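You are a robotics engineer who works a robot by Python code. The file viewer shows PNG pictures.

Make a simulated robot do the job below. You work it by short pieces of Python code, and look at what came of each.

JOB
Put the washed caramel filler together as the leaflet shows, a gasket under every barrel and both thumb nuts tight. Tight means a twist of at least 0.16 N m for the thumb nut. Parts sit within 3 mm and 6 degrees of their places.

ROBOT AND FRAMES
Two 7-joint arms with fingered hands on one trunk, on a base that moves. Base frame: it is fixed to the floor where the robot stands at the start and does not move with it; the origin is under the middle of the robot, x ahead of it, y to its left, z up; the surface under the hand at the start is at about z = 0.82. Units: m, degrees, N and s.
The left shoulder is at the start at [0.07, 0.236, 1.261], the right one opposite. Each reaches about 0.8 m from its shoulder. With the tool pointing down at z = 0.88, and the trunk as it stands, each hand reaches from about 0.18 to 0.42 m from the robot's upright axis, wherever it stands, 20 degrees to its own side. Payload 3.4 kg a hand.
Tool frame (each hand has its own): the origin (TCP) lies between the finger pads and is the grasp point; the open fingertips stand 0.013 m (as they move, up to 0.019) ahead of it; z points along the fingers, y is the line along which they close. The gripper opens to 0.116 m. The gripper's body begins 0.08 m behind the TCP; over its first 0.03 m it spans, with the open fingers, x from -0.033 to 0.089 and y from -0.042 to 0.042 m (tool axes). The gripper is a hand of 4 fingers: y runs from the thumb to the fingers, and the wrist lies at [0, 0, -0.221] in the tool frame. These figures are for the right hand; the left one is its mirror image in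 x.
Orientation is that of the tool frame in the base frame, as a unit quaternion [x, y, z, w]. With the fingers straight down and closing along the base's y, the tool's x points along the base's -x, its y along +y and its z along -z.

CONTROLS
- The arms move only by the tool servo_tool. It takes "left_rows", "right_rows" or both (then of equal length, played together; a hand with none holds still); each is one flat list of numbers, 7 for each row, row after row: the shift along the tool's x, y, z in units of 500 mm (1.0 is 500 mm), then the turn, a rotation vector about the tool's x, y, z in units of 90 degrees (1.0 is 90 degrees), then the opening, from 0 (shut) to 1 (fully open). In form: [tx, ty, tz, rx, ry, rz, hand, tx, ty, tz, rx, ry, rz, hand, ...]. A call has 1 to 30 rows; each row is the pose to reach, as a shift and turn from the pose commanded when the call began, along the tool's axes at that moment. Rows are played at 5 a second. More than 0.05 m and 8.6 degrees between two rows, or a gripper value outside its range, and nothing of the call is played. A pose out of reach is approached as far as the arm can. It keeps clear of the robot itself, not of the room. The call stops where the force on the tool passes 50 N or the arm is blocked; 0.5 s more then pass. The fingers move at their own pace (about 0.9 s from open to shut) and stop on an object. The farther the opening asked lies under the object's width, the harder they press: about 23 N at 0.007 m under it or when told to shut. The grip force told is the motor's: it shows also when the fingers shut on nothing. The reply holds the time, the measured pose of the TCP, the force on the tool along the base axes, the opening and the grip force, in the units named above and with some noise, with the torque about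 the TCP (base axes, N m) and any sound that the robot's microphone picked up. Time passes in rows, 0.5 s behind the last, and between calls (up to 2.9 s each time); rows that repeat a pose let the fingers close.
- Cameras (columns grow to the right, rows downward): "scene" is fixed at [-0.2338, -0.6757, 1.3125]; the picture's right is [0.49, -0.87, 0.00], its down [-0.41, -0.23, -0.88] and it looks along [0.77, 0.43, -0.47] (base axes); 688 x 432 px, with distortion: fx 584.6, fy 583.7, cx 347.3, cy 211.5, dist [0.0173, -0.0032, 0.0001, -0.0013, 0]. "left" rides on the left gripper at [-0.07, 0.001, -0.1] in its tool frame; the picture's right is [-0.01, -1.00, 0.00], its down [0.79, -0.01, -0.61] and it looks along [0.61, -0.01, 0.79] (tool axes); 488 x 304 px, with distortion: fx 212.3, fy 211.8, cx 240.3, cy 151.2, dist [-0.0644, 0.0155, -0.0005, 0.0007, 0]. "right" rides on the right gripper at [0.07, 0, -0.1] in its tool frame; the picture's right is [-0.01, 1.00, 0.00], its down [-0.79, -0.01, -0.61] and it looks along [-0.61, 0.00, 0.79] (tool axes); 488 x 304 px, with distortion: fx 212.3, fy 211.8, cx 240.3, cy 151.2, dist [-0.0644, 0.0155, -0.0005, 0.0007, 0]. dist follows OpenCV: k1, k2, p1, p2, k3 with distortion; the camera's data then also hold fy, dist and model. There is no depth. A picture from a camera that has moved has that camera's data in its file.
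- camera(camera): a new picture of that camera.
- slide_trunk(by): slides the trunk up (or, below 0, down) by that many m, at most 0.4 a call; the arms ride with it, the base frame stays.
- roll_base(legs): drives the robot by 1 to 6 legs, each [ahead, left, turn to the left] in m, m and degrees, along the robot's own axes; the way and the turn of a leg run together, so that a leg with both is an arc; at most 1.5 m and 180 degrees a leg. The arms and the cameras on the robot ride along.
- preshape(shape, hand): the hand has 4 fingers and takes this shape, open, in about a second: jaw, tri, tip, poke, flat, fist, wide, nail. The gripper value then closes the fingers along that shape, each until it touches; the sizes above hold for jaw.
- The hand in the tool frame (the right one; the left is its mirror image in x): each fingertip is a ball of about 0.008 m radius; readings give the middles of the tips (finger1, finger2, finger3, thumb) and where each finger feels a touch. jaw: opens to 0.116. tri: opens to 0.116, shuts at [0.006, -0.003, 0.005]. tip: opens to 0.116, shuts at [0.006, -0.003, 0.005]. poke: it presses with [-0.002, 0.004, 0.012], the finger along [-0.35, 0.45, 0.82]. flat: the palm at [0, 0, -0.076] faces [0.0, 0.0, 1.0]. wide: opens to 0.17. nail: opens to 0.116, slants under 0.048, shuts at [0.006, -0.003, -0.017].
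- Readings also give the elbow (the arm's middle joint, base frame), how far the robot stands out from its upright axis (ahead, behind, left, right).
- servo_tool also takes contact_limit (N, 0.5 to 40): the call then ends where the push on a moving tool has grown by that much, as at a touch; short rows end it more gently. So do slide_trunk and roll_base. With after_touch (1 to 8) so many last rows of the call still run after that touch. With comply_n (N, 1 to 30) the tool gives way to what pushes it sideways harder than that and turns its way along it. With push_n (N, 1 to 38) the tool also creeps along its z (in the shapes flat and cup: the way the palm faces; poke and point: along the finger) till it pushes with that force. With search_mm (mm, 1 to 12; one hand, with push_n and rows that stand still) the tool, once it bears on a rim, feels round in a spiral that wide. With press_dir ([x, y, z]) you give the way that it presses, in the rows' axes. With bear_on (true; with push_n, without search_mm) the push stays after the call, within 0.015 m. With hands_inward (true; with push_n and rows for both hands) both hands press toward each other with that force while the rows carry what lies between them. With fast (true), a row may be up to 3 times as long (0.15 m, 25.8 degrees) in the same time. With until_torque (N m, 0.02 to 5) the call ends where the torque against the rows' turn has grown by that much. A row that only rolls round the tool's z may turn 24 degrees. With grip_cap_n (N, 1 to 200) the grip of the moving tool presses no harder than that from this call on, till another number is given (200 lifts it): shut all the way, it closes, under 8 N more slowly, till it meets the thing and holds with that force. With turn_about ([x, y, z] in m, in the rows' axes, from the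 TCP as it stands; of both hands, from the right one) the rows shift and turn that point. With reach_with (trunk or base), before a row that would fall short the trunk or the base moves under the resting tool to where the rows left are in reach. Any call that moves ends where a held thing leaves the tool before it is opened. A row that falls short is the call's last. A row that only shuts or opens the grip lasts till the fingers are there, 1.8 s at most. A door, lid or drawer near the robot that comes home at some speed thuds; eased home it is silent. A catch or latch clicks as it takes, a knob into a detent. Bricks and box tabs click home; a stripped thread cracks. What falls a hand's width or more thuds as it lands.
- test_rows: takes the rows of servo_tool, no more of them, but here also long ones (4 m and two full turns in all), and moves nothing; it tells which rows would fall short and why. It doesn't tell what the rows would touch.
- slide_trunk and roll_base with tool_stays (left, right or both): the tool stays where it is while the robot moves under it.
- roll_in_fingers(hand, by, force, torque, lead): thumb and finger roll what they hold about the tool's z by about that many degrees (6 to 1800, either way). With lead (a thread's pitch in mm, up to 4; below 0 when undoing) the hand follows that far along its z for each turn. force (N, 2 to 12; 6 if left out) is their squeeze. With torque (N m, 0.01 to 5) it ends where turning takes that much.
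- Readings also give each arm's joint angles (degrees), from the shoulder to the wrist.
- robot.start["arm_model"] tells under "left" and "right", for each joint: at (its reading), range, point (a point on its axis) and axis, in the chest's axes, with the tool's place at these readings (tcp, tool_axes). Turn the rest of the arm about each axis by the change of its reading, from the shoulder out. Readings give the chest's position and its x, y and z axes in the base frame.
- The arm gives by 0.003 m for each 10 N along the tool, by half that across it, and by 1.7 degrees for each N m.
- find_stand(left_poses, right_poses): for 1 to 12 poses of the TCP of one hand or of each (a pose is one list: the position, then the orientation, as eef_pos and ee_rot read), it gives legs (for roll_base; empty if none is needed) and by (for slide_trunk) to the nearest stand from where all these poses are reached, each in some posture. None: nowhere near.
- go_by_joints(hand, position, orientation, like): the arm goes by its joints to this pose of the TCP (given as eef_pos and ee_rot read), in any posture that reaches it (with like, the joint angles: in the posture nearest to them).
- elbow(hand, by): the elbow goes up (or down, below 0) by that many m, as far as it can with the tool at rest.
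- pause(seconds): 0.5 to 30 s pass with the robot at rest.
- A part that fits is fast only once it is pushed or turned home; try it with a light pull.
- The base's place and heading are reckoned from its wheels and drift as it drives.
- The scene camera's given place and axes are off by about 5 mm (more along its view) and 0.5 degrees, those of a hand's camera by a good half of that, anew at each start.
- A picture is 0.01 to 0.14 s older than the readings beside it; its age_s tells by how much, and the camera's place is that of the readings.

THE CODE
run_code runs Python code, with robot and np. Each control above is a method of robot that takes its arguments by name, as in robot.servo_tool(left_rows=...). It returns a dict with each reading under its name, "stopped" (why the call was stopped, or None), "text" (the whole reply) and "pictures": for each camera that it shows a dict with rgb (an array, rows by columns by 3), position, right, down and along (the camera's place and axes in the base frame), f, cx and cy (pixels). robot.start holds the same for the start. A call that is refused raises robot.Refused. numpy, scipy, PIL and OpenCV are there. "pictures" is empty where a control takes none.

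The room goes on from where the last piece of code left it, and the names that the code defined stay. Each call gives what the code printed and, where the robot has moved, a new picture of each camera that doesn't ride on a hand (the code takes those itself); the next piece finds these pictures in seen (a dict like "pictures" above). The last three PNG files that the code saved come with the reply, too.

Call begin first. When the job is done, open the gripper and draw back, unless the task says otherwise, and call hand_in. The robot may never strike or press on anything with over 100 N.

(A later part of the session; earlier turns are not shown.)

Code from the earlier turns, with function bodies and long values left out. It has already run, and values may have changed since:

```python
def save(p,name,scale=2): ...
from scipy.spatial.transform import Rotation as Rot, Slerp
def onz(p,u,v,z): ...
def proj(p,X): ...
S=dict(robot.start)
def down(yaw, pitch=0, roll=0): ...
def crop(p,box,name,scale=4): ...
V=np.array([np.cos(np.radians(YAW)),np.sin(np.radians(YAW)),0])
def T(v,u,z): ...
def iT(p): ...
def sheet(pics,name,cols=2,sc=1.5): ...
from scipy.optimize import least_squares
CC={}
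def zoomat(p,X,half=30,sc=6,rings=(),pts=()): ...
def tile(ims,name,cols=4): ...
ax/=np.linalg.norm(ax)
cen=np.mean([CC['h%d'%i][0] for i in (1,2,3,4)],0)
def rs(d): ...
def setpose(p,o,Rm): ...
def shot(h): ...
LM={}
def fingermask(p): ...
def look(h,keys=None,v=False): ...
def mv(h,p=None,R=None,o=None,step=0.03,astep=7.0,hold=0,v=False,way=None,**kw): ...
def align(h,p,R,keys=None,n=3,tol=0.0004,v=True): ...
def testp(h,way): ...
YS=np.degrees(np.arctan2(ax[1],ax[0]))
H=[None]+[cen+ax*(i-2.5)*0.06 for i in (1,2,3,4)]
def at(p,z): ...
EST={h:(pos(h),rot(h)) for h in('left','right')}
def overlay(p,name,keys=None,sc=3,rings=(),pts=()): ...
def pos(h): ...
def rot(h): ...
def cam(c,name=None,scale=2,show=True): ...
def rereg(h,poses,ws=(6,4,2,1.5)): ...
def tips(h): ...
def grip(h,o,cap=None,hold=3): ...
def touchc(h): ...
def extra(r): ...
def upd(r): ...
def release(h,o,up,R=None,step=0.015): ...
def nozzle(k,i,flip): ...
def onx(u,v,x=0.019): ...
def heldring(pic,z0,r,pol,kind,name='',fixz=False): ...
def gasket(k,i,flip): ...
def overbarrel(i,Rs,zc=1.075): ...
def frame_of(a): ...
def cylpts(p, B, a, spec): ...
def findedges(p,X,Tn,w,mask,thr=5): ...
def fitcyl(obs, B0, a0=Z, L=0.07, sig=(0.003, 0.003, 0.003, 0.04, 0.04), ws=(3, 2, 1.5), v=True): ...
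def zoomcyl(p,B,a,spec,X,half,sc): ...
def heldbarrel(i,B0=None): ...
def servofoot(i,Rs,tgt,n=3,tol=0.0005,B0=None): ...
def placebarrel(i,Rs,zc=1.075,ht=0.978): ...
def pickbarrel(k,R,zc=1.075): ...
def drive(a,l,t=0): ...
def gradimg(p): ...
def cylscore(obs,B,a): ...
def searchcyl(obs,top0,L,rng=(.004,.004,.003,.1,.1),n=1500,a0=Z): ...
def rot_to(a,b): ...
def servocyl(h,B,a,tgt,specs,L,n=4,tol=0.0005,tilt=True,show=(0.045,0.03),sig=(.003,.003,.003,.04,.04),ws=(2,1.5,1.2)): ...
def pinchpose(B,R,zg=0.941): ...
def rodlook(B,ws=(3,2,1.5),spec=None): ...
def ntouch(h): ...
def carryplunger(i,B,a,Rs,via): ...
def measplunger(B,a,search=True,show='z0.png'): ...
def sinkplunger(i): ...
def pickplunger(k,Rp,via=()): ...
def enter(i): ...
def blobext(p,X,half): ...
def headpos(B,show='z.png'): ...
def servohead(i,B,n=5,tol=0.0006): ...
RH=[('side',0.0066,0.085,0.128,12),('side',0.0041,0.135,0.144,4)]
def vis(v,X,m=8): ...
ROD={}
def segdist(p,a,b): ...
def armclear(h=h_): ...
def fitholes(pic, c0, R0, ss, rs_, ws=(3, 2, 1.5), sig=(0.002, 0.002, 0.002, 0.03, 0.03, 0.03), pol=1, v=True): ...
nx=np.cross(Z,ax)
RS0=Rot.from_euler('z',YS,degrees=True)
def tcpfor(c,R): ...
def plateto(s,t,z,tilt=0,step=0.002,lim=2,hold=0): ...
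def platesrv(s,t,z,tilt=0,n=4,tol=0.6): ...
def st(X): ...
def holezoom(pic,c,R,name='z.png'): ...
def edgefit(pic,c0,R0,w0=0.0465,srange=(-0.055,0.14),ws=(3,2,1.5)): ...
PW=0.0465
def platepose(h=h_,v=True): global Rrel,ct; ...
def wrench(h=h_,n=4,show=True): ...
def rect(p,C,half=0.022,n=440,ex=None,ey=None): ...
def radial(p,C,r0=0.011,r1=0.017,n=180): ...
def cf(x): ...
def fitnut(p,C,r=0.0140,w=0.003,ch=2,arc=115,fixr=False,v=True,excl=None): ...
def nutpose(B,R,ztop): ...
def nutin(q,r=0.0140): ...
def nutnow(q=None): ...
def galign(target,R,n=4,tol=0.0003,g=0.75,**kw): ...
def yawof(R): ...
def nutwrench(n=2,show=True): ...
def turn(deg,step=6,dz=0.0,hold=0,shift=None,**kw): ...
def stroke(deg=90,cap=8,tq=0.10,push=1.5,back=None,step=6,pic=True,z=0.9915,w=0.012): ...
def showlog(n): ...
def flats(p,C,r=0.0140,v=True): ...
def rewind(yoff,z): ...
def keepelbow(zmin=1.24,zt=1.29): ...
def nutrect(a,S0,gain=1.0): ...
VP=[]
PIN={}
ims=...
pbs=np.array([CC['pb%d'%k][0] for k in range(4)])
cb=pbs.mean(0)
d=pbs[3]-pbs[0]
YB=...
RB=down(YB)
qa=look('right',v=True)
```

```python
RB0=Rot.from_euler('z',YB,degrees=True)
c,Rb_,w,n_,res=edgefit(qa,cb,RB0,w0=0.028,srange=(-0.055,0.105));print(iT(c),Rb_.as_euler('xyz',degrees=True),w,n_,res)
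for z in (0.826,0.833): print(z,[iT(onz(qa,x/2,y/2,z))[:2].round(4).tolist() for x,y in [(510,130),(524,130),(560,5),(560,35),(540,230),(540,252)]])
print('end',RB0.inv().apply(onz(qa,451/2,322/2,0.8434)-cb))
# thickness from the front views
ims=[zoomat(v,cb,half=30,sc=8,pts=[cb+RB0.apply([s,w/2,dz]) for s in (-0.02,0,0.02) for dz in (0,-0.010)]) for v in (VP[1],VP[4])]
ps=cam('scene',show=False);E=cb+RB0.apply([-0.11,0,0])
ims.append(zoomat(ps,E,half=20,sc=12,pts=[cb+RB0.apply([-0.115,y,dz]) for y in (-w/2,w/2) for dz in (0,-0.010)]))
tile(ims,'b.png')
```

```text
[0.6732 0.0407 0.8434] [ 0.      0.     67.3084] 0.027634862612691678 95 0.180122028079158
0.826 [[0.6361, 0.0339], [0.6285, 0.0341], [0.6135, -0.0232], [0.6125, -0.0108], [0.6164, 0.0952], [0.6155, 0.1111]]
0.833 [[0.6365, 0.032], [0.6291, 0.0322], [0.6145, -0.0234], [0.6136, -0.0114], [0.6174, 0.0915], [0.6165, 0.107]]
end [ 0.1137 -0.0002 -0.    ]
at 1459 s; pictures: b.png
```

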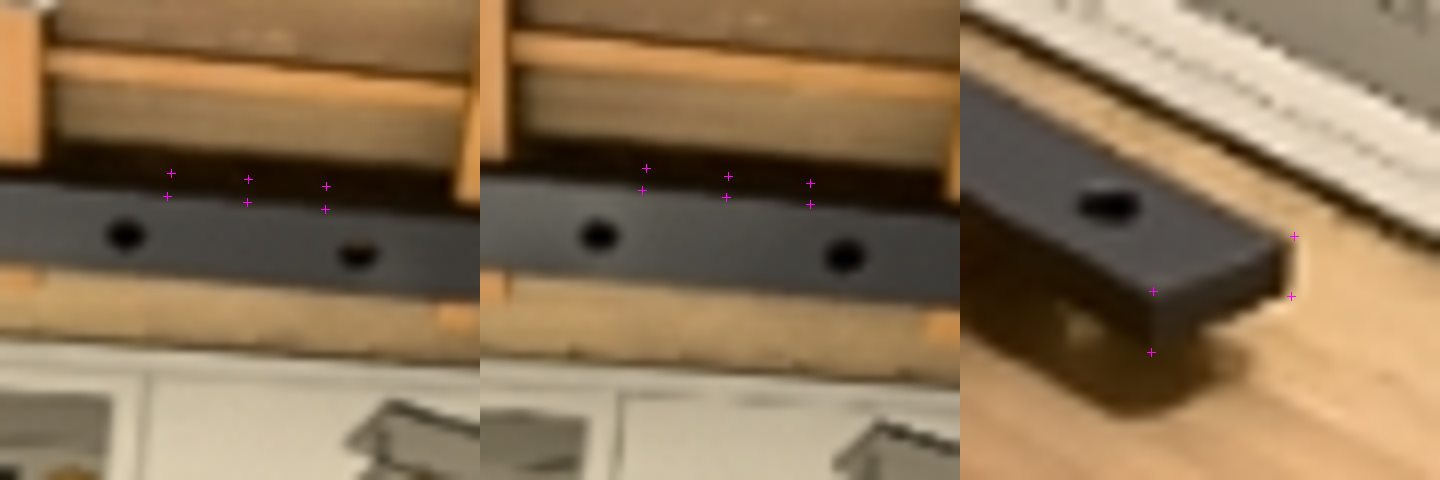

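```python
PW=0.0277
mv('right',at(cb,0.875),RB,o=0.038/0.116,step=0.02,hold=2,contact_limit=4)
q=galign(at(cb,0.868),RB,n=3,tol=0.0005,g=0.7,contact_limit=3)
r=mv('right',at(cb,0.8428),RB,step=0.005,hold=2,contact_limit=3,v=True)
q=galign(at(cb,0.8428),RB,n=3,tol=0.0006,g=0.7,contact_limit=3)
print(S.get('right_touch'),np.round(tips('right')[:,2],4))
overlay(q,'a.png',sc=2,pts=list(tips('right')))
```

```text
err s,t,z [ 1.61  0.11 -7.17] deg 0.37
  err s,t,z [-0.78  0.2  -2.81] deg 0.46
  err s,t,z [ 0.76  0.26 -0.19] deg 0.22
  err s,t,z [-0.23  0.04 -0.78] deg 0.16
right t 1467.7 p [ 0.6409 -0.2132  0.8416] yaw 67.2 z [-0.     -0.0072 -1.    ] F [-0.5, 1.4, -0.3] M [0.01, 0.01, -0.01] w 0.0375 ff 0.2 stop None
   elbow [0.3891, -0.302, 1.2157] joints [64.6, 15.3, -100.5, 38.4, 86.9, -60.3, -130.9]
  err s,t,z [0.07 0.81 0.95] deg 0.37
  err s,t,z [-0.34 -0.22  0.83] deg 0.29
None [0.837  0.8367 0.8371 0.837 ]
at 1468 s; pictures: scene, a.png
```

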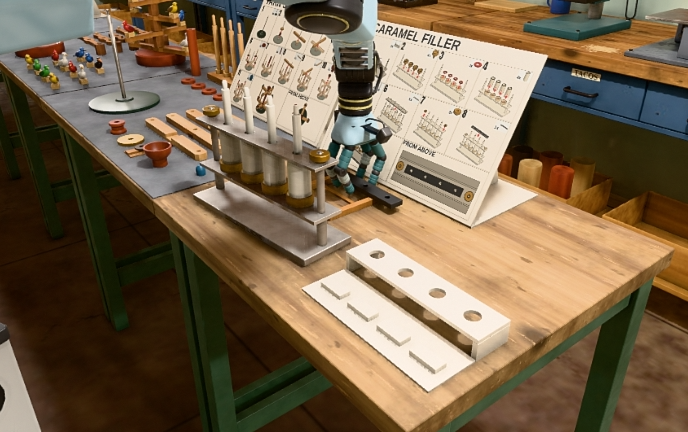

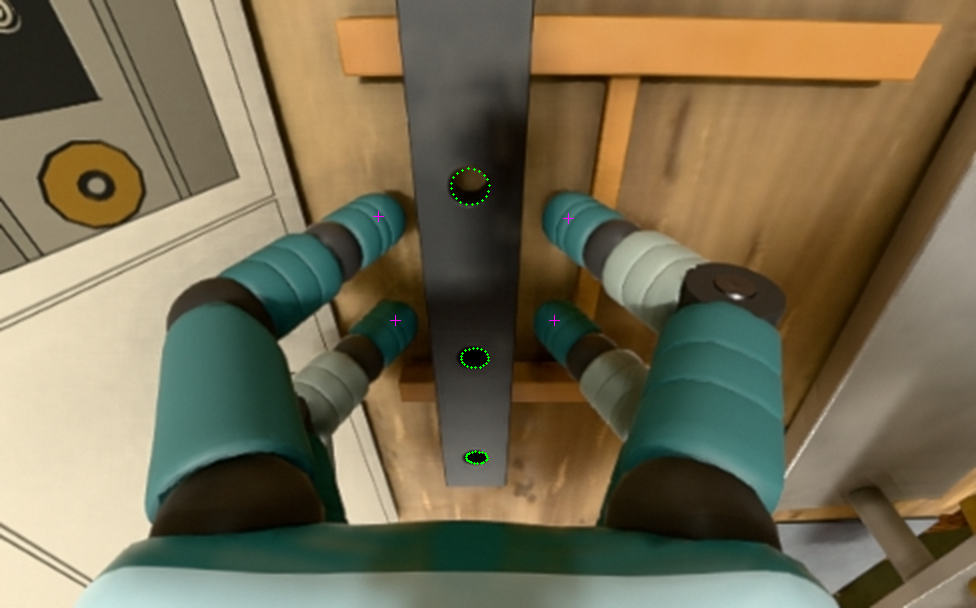

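```python
grip('right',0.022/0.116,cap=6,hold=4)
grip('right',0.014/0.116,cap=18,hold=4);print(S.get('right_touch'))
q=look('right',v=True)
ct=q['R'].inv().apply(cb-q['tcp']);Rrel=q['R'].inv()*RB0;print(ct,Rrel.as_euler('xyz',degrees=True))
for k in range(4): LM.pop('pb%d'%k,None)
F0,M0=wrench(n=2)
if ntouch('right')==4:
    p0,R0=EST['right'];mv('right',at(p0,p0[2]+0.025),R0,step=0.006,hold=2,v=True)
    wrench(n=3);print(S.get('right_touch'))
q2=look('right')
HS=[-0.03,0.03,0.09];HR=[0.0047]*3
c2,R2=fitholes(q2,q2['tcp']+q2['R'].apply(ct),q2['R']*Rrel,HS,HR)
print(q2['R'].inv().apply(c2-q2['tcp']),(q2['R'].inv()*R2).as_euler('xyz',degrees=True))
overlay(q2,'a.png',sc=2,rings=[(c2+R2.apply([s,0,0]),0.0047) for s in HS])
```

```text
grip w 0.0263 ff 6.1 F [-0.6, 0.3, -0.4] tips [[19.3, 20.7, 3.8], [-19.3, 20.2, 4.3], [-18.5, -20.0, 3.6], [19.5, -20.7, 4.0]]
  grip w 0.0262 ff 18.2 F [0.5, 0.3, -0.4] tips [[18.6, 18.9, 4.2], [-19.5, 18.8, 4.2], [-18.7, -19.5, 3.5], [18.7, -19.0, 4.1]]
[[0.019, 0.0138, 0.0046], [-0.0186, 0.0144, 0.005], [-0.0192, -0.014, 0.0041], [0.0185, -0.0137, 0.0043]]
  loc ['pb1', 'pb2', 'pb3'] d [-0.7 -0.2  1.8  0.9 -0.4  0. ] res 0.78
[ 0.0004  0.0002 -0.0023] [-179.9185   -0.1714  179.9182]
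  F(s,t,z) [0.24 0.04 0.01] M(s,t,z) [-0.001  0.005 -0.01 ] sdM [0.015 0.02  0.   ]
right t 1474.4 p [ 0.6418 -0.2118  0.8673] yaw 67.3 z [ 0.0033  0.0022 -1.    ] F [0.0, -0.7, -0.4] M [0.01, -0.02, 0.01] w 0.0262 ff 17.4 stop None
   elbow [0.3965, -0.3281, 1.2352] joints [69.2, 20.4, -103.3, 48.8, 88.2, -61.5, -126.1]
  F(s,t,z) [ 0.09  0.2  -0.79] M(s,t,z) [-0.023  0.007  0.003] sdM [0.009 0.024 0.017]
[[0.0192, 0.0141, 0.0039], [-0.0193, 0.0143, 0.0042], [-0.0195, -0.014, 0.0042], [0.019, -0.0133, 0.0043]]
  holes n [30 36 36] res 0.30
[ 0.0016  0.     -0.0039] [ 179.7137   -0.5749 -179.717 ]
at 1476 s; pictures: scene, a.png
```

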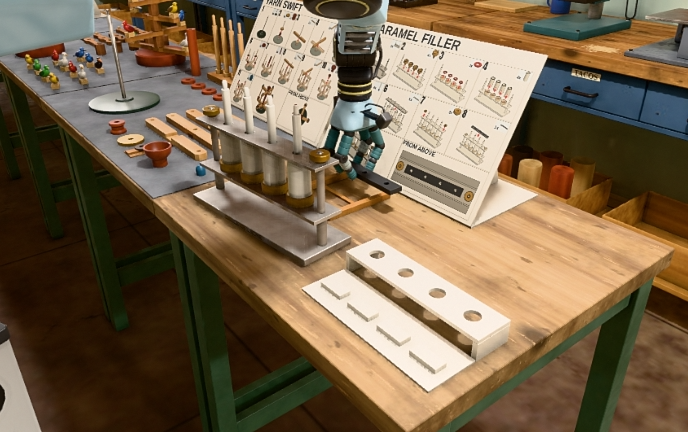

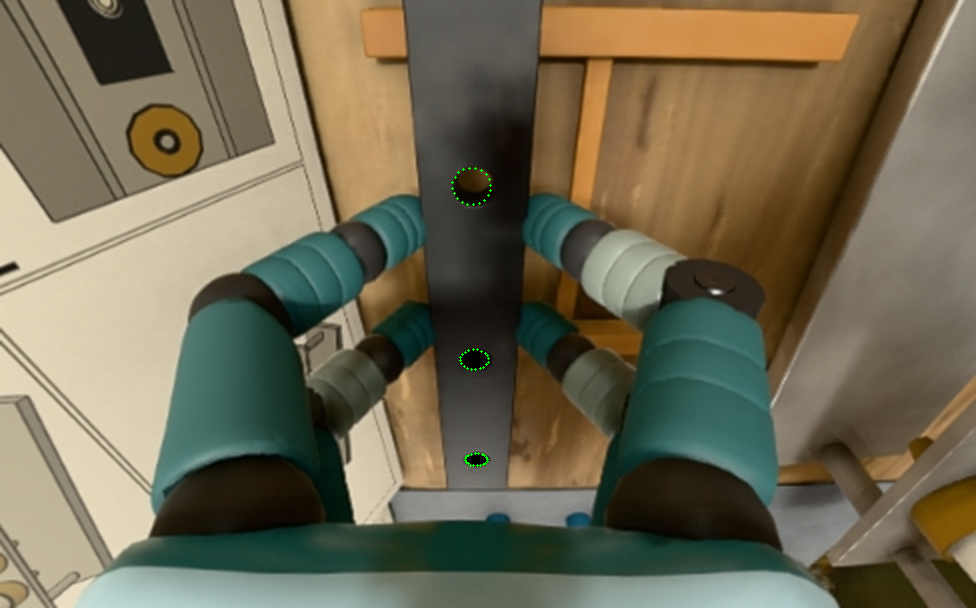

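```python
def barfit(pic,ct0,Rrel0,v=True):
    c0=pic['tcp']+pic['R'].apply(ct0);R0=pic['R']*Rrel0
    x=np.zeros(6);mask=fingermask(pic);th=np.linspace(0,2*np.pi,30,endpoint=False);sv=np.linspace(-0.06,0.108,40);yv=np.linspace(-0.011,0.011,12)
    Xl=np.vstack([np.c_[s+0.0047*np.cos(th),0.0047*np.sin(th),0*th] for s in HS]+[np.c_[sv,0*sv+sg*0.02765/2,0*sv] for sg in(-1,1)])
    Tl=np.vstack([np.c_[-np.sin(th),np.cos(th),0*th] for s in HS]+[np.tile([1.,0,0],(80,1))])
    geo=lambda x:(c0+x[:3],R0*Rot.from_rotvec(x[3:]))
    def pts(x):
        c,R=geo(x);return c+R.apply(Xl),R.apply(Tl)
    for w in (3,2,1.5):
        e,nr=findedges(pic,*pts(x),w,mask,thr=5);ok=~np.isnan(e[:,0])
        raw=lambda x:((proj(pic,pts(x)[0])-e)*nr).sum(1)[ok]
        def rs(x):
            q=raw(x);return np.r_[np.sign(q)*np.sqrt(np.log1p((q/0.35)**2))*0.5,x/np.array([.002,.002,.002,.005,.01,.03])]
        x=least_squares(rs,x,x_scale=[.001]*3+[.01]*3).x
    c,R=geo(x);ct1=pic['R'].inv().apply(c-pic['tcp']);Rr=pic['R'].inv()*R
    if v: print('  bar in tool',np.round(ct1*1000,2),np.round(np.degrees((Rot.from_euler('y',180,degrees=True).inv()*Rr).as_rotvec()),2),'n',ok.sum(),'res %.2f'%np.median(abs(raw(x))))
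    return ct1,Rr
ct,Rrel=barfit(q2,ct,Rrel)
RS0=Rot.from_euler('z',YS,degrees=True)
p0,R0=EST['right']
pA,RA=tcpfor(at(cen-0.028*nx,1.095),RS0)
mv('right',way=[(at(p0-0.01*V,0.95),R0,None),(at(p0-0.04*V,1.09),R0,None),(pA,RA,None)],step=0.022,hold=2,v=True)
VB=[]
for s_,t_,z_ in [(0,-0.028,1.075),(0,0.028,1.075)]:
    mv('right',*tcpfor(at(cen+s_*ax+t_*nx,z_),RS0),step=0.015,hold=2,contact_limit=4)
    VB.append(look('right',v=True));barfit(VB[-1],ct,Rrel)
sheet(VB,'a.png',sc=1.6)
```

```text
bar in tool [ 1.41  0.45 -3.43] [ 0.08  0.33 -0.45] n 145 res 0.30
right t 1480.0 p [ 0.4904 -0.145   1.0915] yaw 73.9 z [-0.0008  0.0044 -1.    ] F [0.5, -0.4, -1.3] M [0.0, 0.05, 0.02] w 0.0262 ff 18.4 stop None
   elbow [0.37, -0.4276, 1.351] joints [94.5, 43.0, -98.8, 114.7, 90.6, -83.2, -92.3]
  no landmarks
  bar in tool [ 1.1   0.48 -3.56] [ 0.09  0.56 -0.45] n 145 res 0.22
  no landmarks
  bar in tool [ 0.92  0.36 -3.27] [ 0.08  0.45 -0.42] n 140 res 0.21
at 1484 s; pictures: scene, a.png
```

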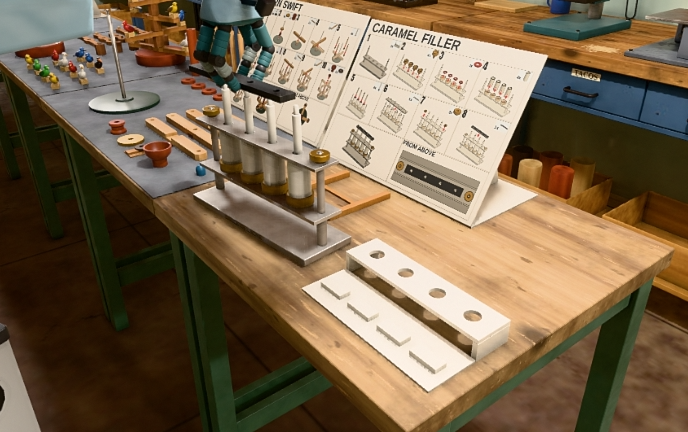

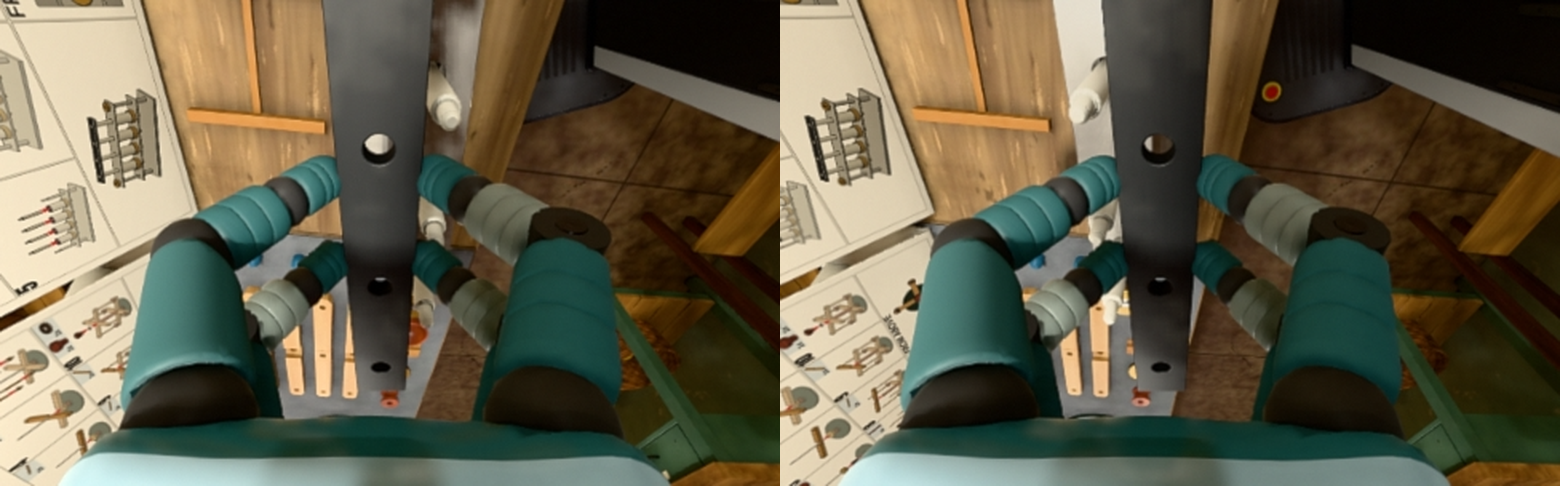

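```python
ct=np.array([0.0011,0.00042,-0.0034]);Rrel=Rot.from_euler('y',180,degrees=True)*Rot.from_rotvec(np.radians([0.08,0.45,-0.44]))
PT={i:PIN[i][0]+PIN[i][1]*0.147 for i in PIN}
ims=[]
for v in VB:
    for i in (2,3,4):
        ims.append(zoomat(v,PT[i],half=18,sc=10,rings=[(PT[i],0.0025),(PT[i]-[0,0,0.004],0.004,(255,0,0)),(PT[i]-[0,0,0.0155],0.0062,(0,0,255))]))
tile(ims,'a.png',cols=3)
ims=[]
for v in (VP[0],VP[4]):
    for i in (2,3,4):
        ims.append(zoomat(v,PT[i],half=18,sc=10,rings=[(PT[i],0.0025),(PT[i]-[0,0,0.004],0.004,(255,0,0)),(PT[i]-[0,0,0.0155],0.0062,(0,0,255))]))
tile(ims,'b.png',cols=3)
```

```text
at 1484 s; pictures: a.png, b.png
```

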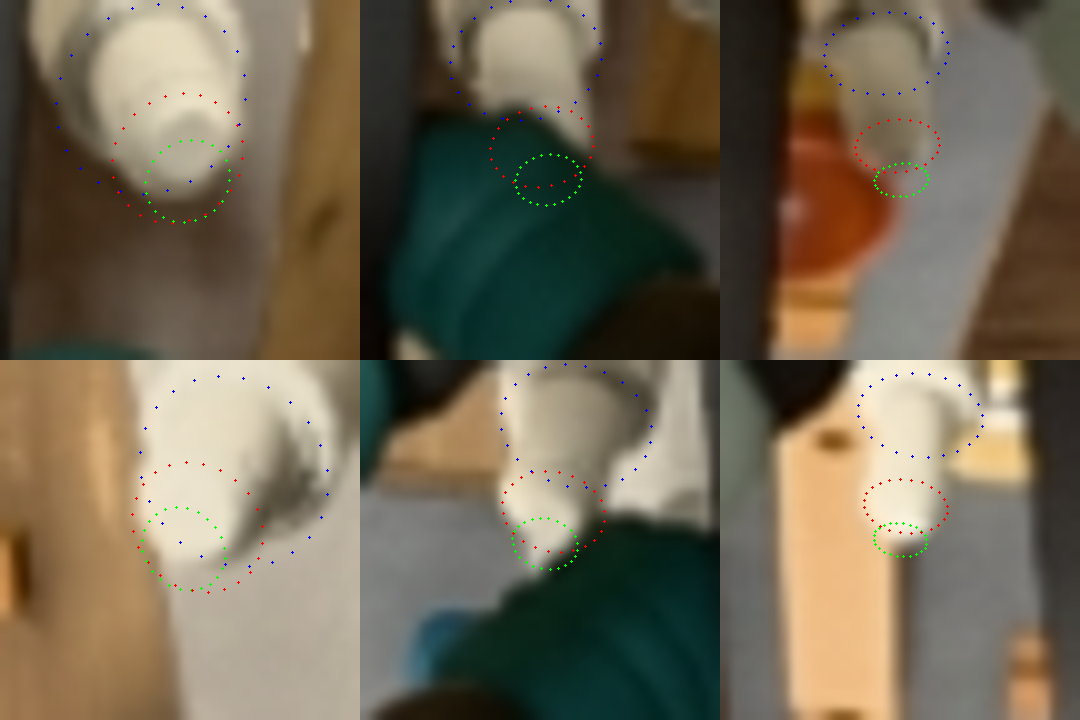

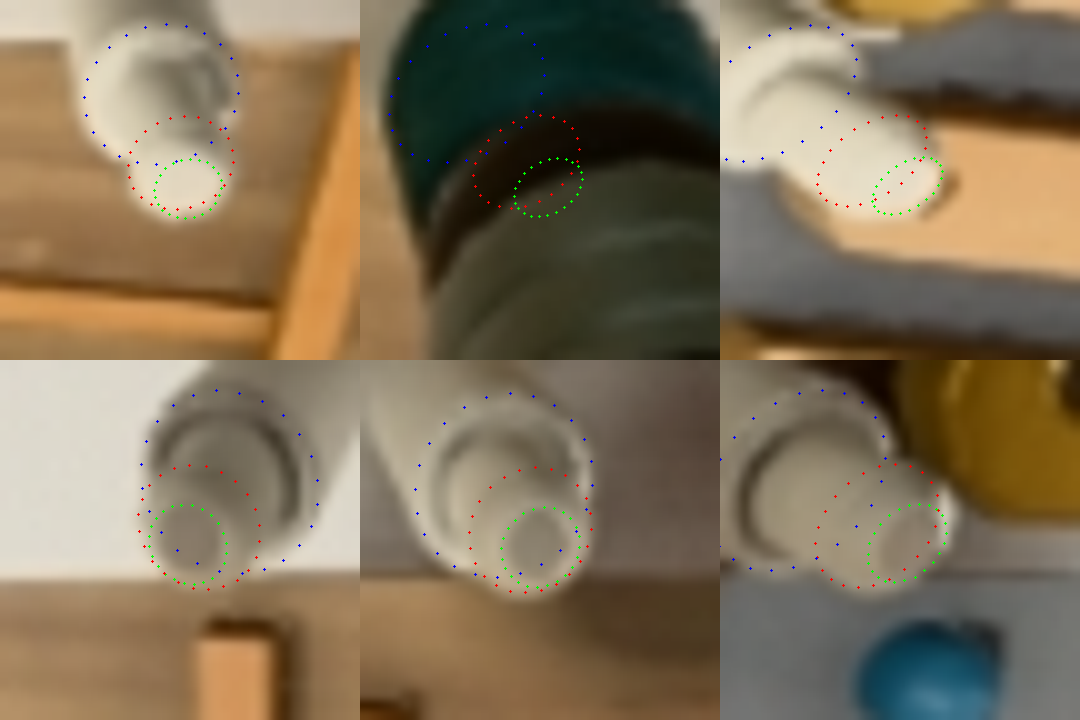

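```python
def barnow(q=None):
    p,R=(EST['right'] if q is None else (q['tcp'],q['R']))
    return p+R.apply(ct),R*Rrel
def barrep(q=None):
    c,R=barnow(q);print('  bar',st(c),'ang',np.round(np.degrees((RS0.inv()*R).as_rotvec()),2),'F',S['right_contact_force']);return c,R
def barsrv(s,t,z,tilt=0,n=4,tol=0.5,lim=2.5):
    Rw=RS0*Rot.from_euler('y',tilt,degrees=True);cw=at(cen+ax*s/1000+nx*t/1000,z)
    for k in range(n+1):
        q=look('right');c,R=barrep(q);e=cw-c;ea=np.degrees((R.inv()*Rw).as_rotvec())
        if (np.linalg.norm(e[:2])<tol/1000 and abs(e[2])<0.001 and abs(ea[2])<0.25 and abs(ea[1])<0.5) or k==n: break
        g=0.7 if np.linalg.norm(e)<0.0025 else 1.0
        mv('right',*tcpfor(c+e*g,R*Rot.from_rotvec(np.radians(ea)*0.8)),step=0.002,astep=1,contact_limit=lim,hold=1)
        if S['stopped']: break
    return q
mv('right',*tcpfor(at(cen-0.001*ax-0.001*nx,1.068),RS0),step=0.01,hold=2,contact_limit=3)
q=barsrv(-1.0,-1.0,1.0625)
c,R=barnow(q)
ps=cam('scene',show=False)
corn=[c+R.apply([-0.114,y,dz]) for y in (-0.0138,0.0138) for dz in (0,-0.01)]
tile([zoomat(q,c+R.apply([-0.03,0,0]),half=20,sc=12,rings=[(c+R.apply([-0.03,0,0]),0.0047),(PT[2],0.0025,(255,0,0))]),
      zoomat(ps,PT[1],half=24,sc=10,rings=[(c+R.apply([-0.09,0,0]),0.0047),(PT[1]-[0,0,0.0155],0.0062,(255,0,0))],pts=corn),
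      zoomat(ps,PT[4],half=24,sc=10,rings=[(c+R.apply([0.09,0,0]),0.0047),(PT[4]-[0,0,0.0155],0.0062,(255,0,0))],pts=[c+R.apply([0.114,y,dz]) for y in (-0.0138,0.0138) for dz in (0,-0.01)])],'a.png')
```

```text
bar [  -0.9   -1.8 1067.5] ang [-0.34  0.34 -0.01] F [0.3, -0.1, -1.8]
  bar [  -1.2   -2.1 1061. ] ang [ 0.09  0.15 -0.06] F [-0.4, 0.6, -0.5]
  bar [  -0.8   -1.8 1063.1] ang [ 0.12  0.15 -0.07] F [0.5, -1.3, -1.4]
  bar [  -1.2   -1.4 1062.6] ang [ 0.12  0.15 -0.06] F [-0.6, -0.7, 0.0]
at 1489 s; pictures: scene, a.png
```

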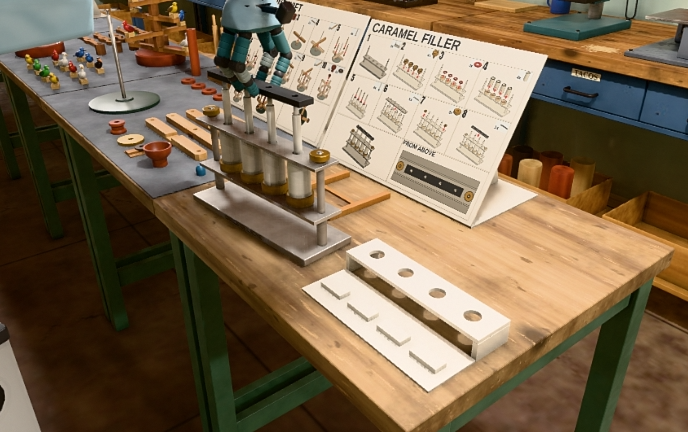

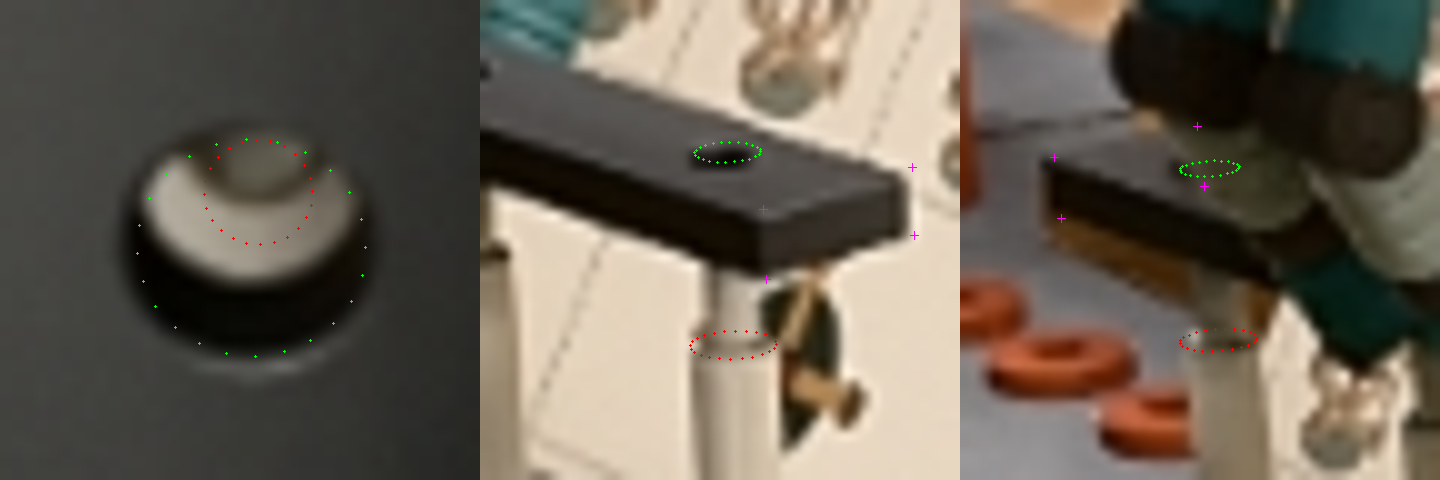

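```python
F0,M0=wrench(n=2)
mv('right',*tcpfor(at(cen-0.0009*ax-0.0012*nx,1.049),RS0),step=0.001,astep=1,hold=1,contact_limit=3)
q=look('right');c,R=barrep(q);wrench(n=2);print(ntouch('right'));barfit(q,ct,Rrel)
ps=cam('scene',show=False)
tile([zoomat(q,c+R.apply([-0.03,0,0]),half=20,sc=12),zoomat(ps,PT[1],half=24,sc=10),zoomat(ps,PT[4],half=24,sc=10)],'a.png');save(q,'b.png',2)
```

```text
F(s,t,z) [-0.14  0.04 -1.17] M(s,t,z) [-0.011  0.002  0.005] sdM [0.015 0.    0.005]
  bar [  -0.9    0.1 1049.7] ang [-0.12 -0.08  0.36] F [-0.3, -0.5, -1.1]
  F(s,t,z) [ 0.03 -0.16 -0.98] M(s,t,z) [-0.025 -0.002  0.015] sdM [0.015 0.005 0.015]
4
  bar in tool [ 1.24  0.48 -2.98] [ 0.06  0.52 -0.43] n 126 res 0.24
at 1494 s; pictures: scene, a.png, b.png
```

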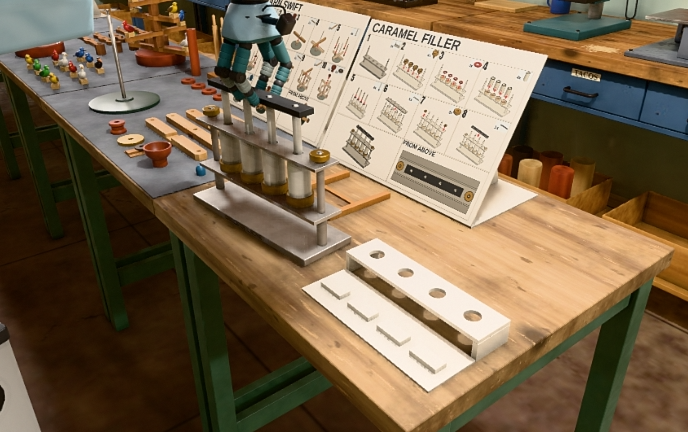

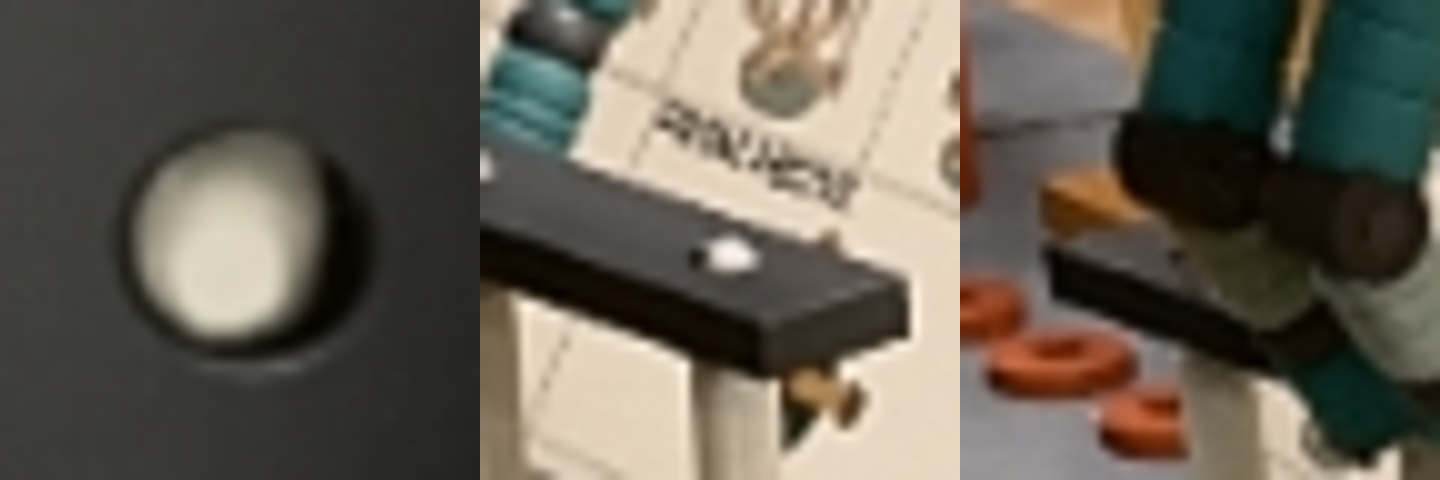

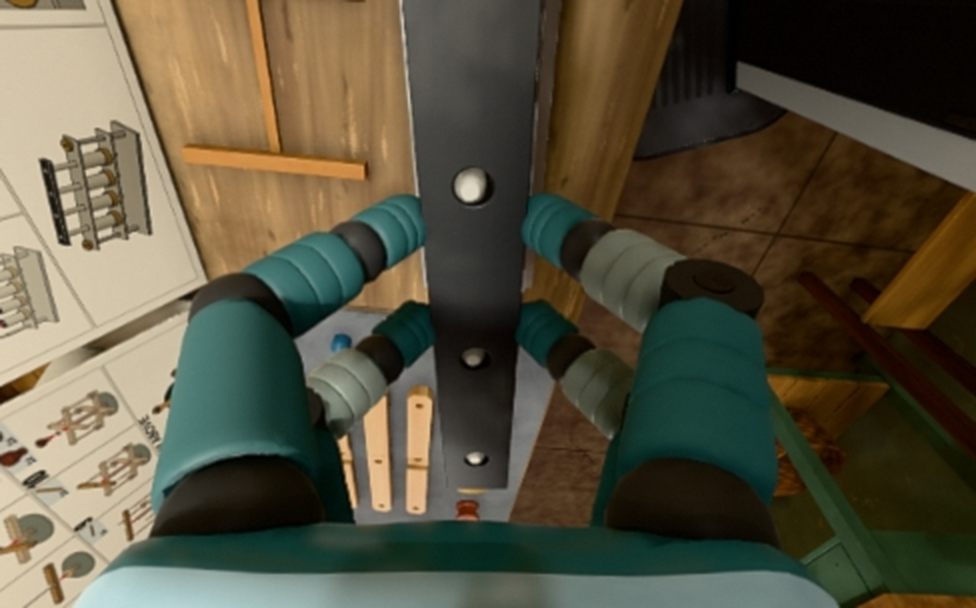

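```python
mv('right',*tcpfor(at(cen-0.0006*ax-0.0008*nx,1.039),RS0),step=0.0008,astep=1,hold=1,contact_limit=2.5)
q=look('right');c,R=barrep(q);wrench(n=3);print(ntouch('right'));barfit(q,ct,Rrel)
ps=cam('scene',show=False)
tile([zoomat(q,c+R.apply([-0.03,0,0]),half=20,sc=12),zoomat(ps,PT[1],half=24,sc=10),zoomat(ps,PT[4],half=24,sc=10)],'a.png');save(q,'b.png',2)
```

```text
>> stopped in row 7 (right hand): the force on the tool changed by as much as was asked; the commanded pose now lies on the row's line, as far along as the tool got
  bar [  -0.7   -0.7 1046.4] ang [-0.08 -0.    0.39] F [-0.3, -0.1, 0.0]
  F(s,t,z) [0.01 0.05 0.04] M(s,t,z) [ 0.005  0.054 -0.013] sdM [0.008 0.014 0.012]
4
  bar in tool [ 1.26 -0.03 -2.82] [ 0.07  0.46 -0.03] n 121 res 0.28
at 1499 s; pictures: scene, a.png, b.png
```

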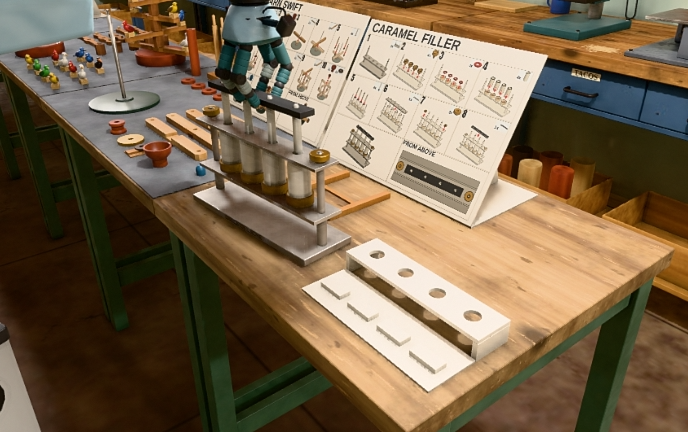

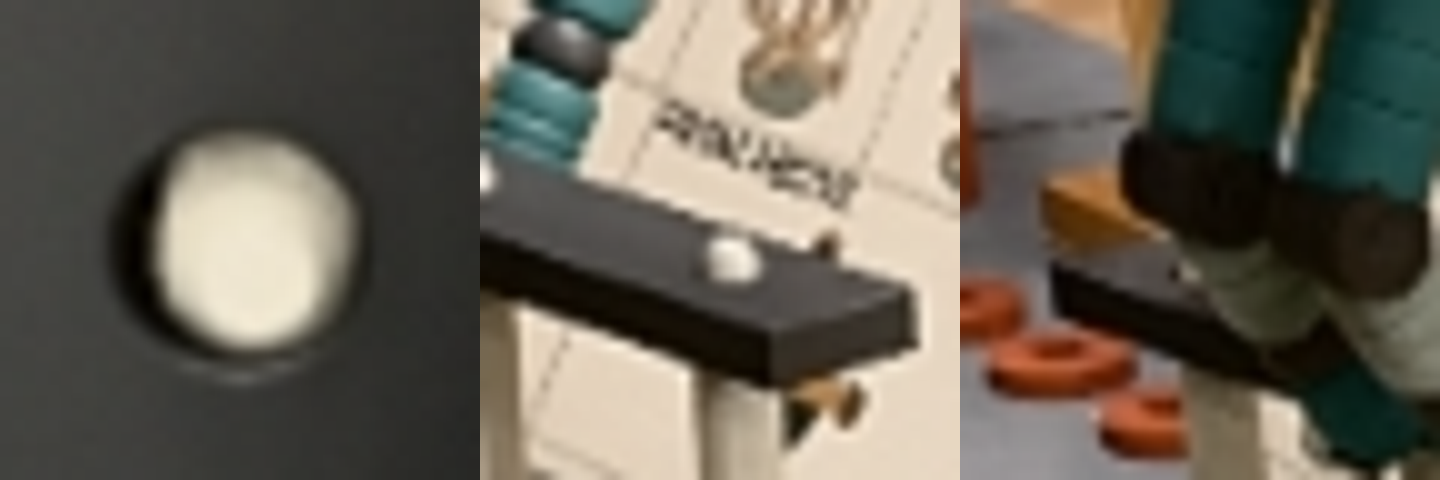

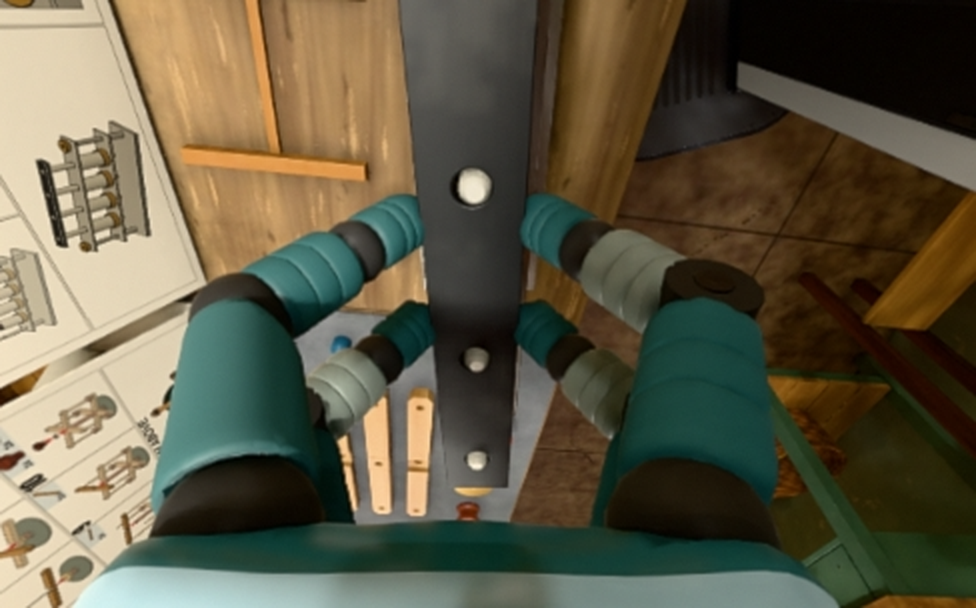

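```python
for k in range(2):
    c,R=barnow()
    mv('right',*tcpfor(c-[0,0,0.003],RS0),step=0.0006,astep=0.5,hold=1,contact_limit=4)
    q=look('right');c,R=barrep(q);F,M=wrench(n=3);print(ntouch('right'));barfit(q,ct,Rrel)
    if F[2]>2: break
ps=cam('scene',show=False)
tile([zoomat(q,c+R.apply([-0.03,0,0]),half=20,sc=12),zoomat(ps,PT[1],half=24,sc=10),zoomat(ps,PT[4],half=24,sc=10)],'a.png');save(q,'b.png',2)
```

```text
>> stopped in row 7 (right hand): the force on the tool changed by as much as was asked; the commanded pose now lies on the row's line, as far along as the tool got
  bar [   0.3   -1.2 1046.5] ang [ 0.3  -0.28 -0.18] F [-0.1, -0.7, -0.3]
  F(s,t,z) [-0.09  0.    0.04] M(s,t,z) [-0.01   0.056  0.   ] sdM [0.026 0.025 0.022]
4
  bar in tool [ 1.29  0.07 -2.89] [ 0.07  0.67 -0.06] n 112 res 0.25
  >> stopped in row 6 (right hand): the force on the tool changed by as much as was asked; the commanded pose now lies on the row's line, as far along as the tool got
  bar [  -0.3   -1.3 1045.9] ang [ 0.29 -0.29 -0.18] F [-0.4, -0.2, -0.8]
  F(s,t,z) [-0.08  0.01 -0.21] M(s,t,z) [-0.005  0.016  0.013] sdM [0.025 0.016 0.017]
4
  bar in tool [ 1.34  0.09 -2.86] [ 0.07  0.58 -0.07] n 115 res 0.23
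at 1509 s; pictures: scene, a.png, b.png
```

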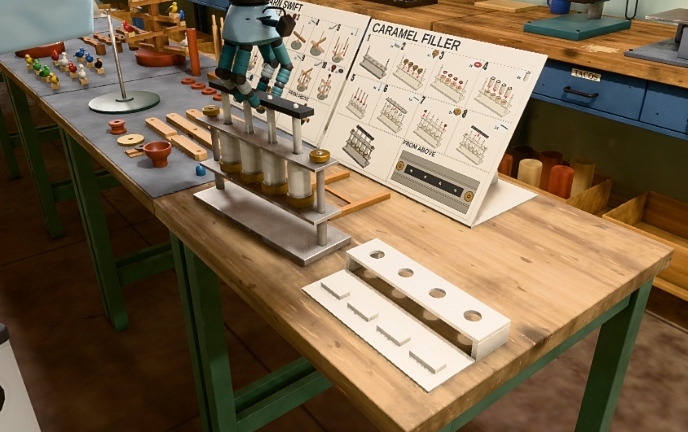

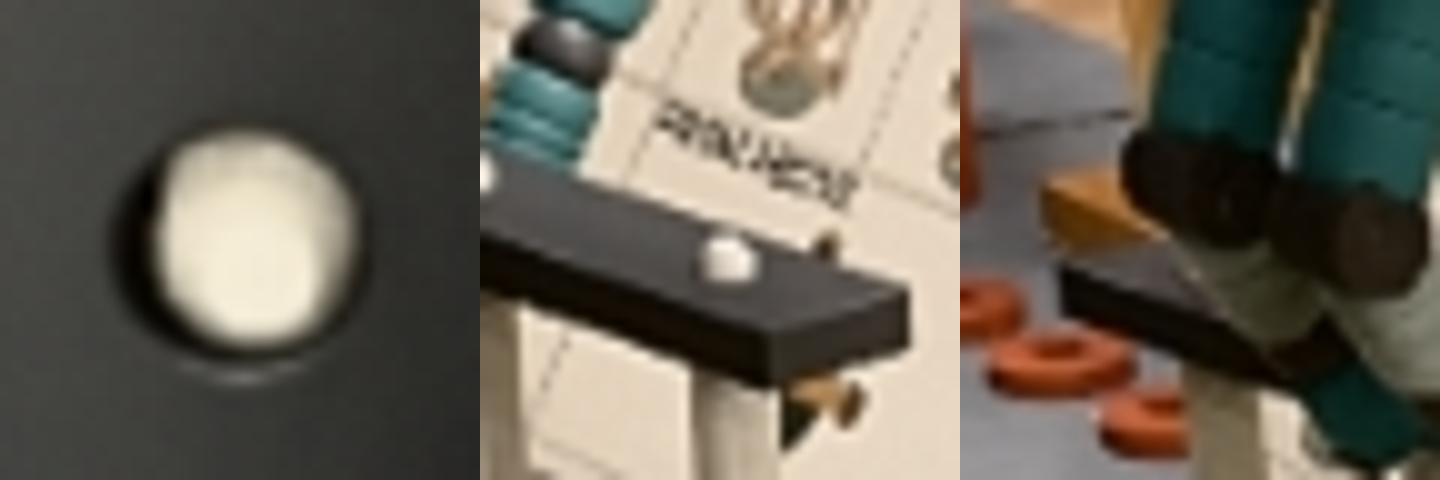

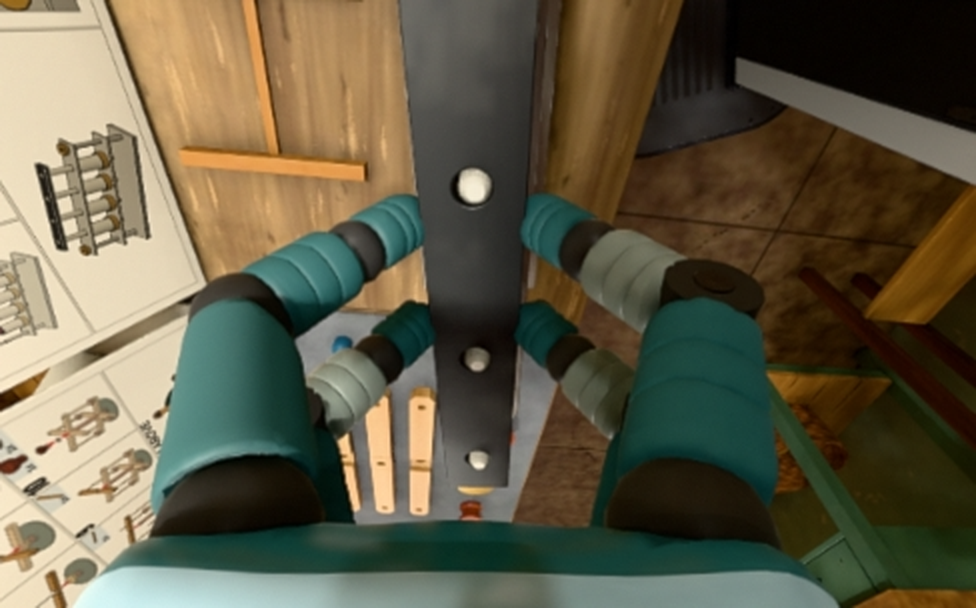

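```python
mv('right',o=0.046/0.116,hold=3)
wrench(n=2);print(S.get('right_touch'))
p0,R0=EST['right'];mv('right',at(p0,1.11),R0,step=0.012,hold=1,contact_limit=5,v=True)
qq=look('right')
mv('right',way=[(at(cen-0.06*ax+0.03*nx,1.13),down(20),1.0),(at(cen-0.20*ax+0.03*nx,1.13),down(YS-90),None)],hold=2,v=True)
pss=[cam('scene',show=False) for k in range(4)]
pa=dict(pss[0]);pa['rgb']=np.mean([p['rgb'].astype(float) for p in pss],0).astype(np.uint8)
crop(pa,(180,70,360,275),'a.png',scale=6)
tile([zoomat(pa,PT[i]-[0,0,0.008],half=16,sc=12,rings=[(PT[i],0.0025),(PT[i]-[0,0,0.0155],0.0062,(255,0,0))]) for i in (4,3,2,1)],'b.png')
```

```text
F(s,t,z) [-0.1   0.16  0.2 ] M(s,t,z) [-0.017 -0.031  0.   ] sdM [0.015 0.015 0.02 ]
None
right t 1515.2 p [ 0.4668 -0.1359  1.1097] yaw 73.5 z [ 0.0036  0.0052 -1.    ] F [-0.1, -0.5, -0.4] M [0.02, 0.03, 0.01] w 0.0454 ff 0.0 stop None
   elbow [0.3695, -0.4262, 1.3534] joints [94.8, 43.4, -96.1, 120.1, 91.4, -85.5, -87.1]
right t 1519.6 p [ 0.3805 -0.3167  1.1286] yaw -16.3 z [ 0.0026  0.0037 -1.    ] F [-0.3, 1.4, -0.2] M [-0.01, -0.01, 0.02] w 0.1145 ff 0.1 stop None
   elbow [0.1633, -0.5337, 1.3354] joints [99.2, 93.0, -95.3, 143.0, 92.7, -92.4, -23.7]
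at 1520 s; pictures: scene, a.png, b.png
```

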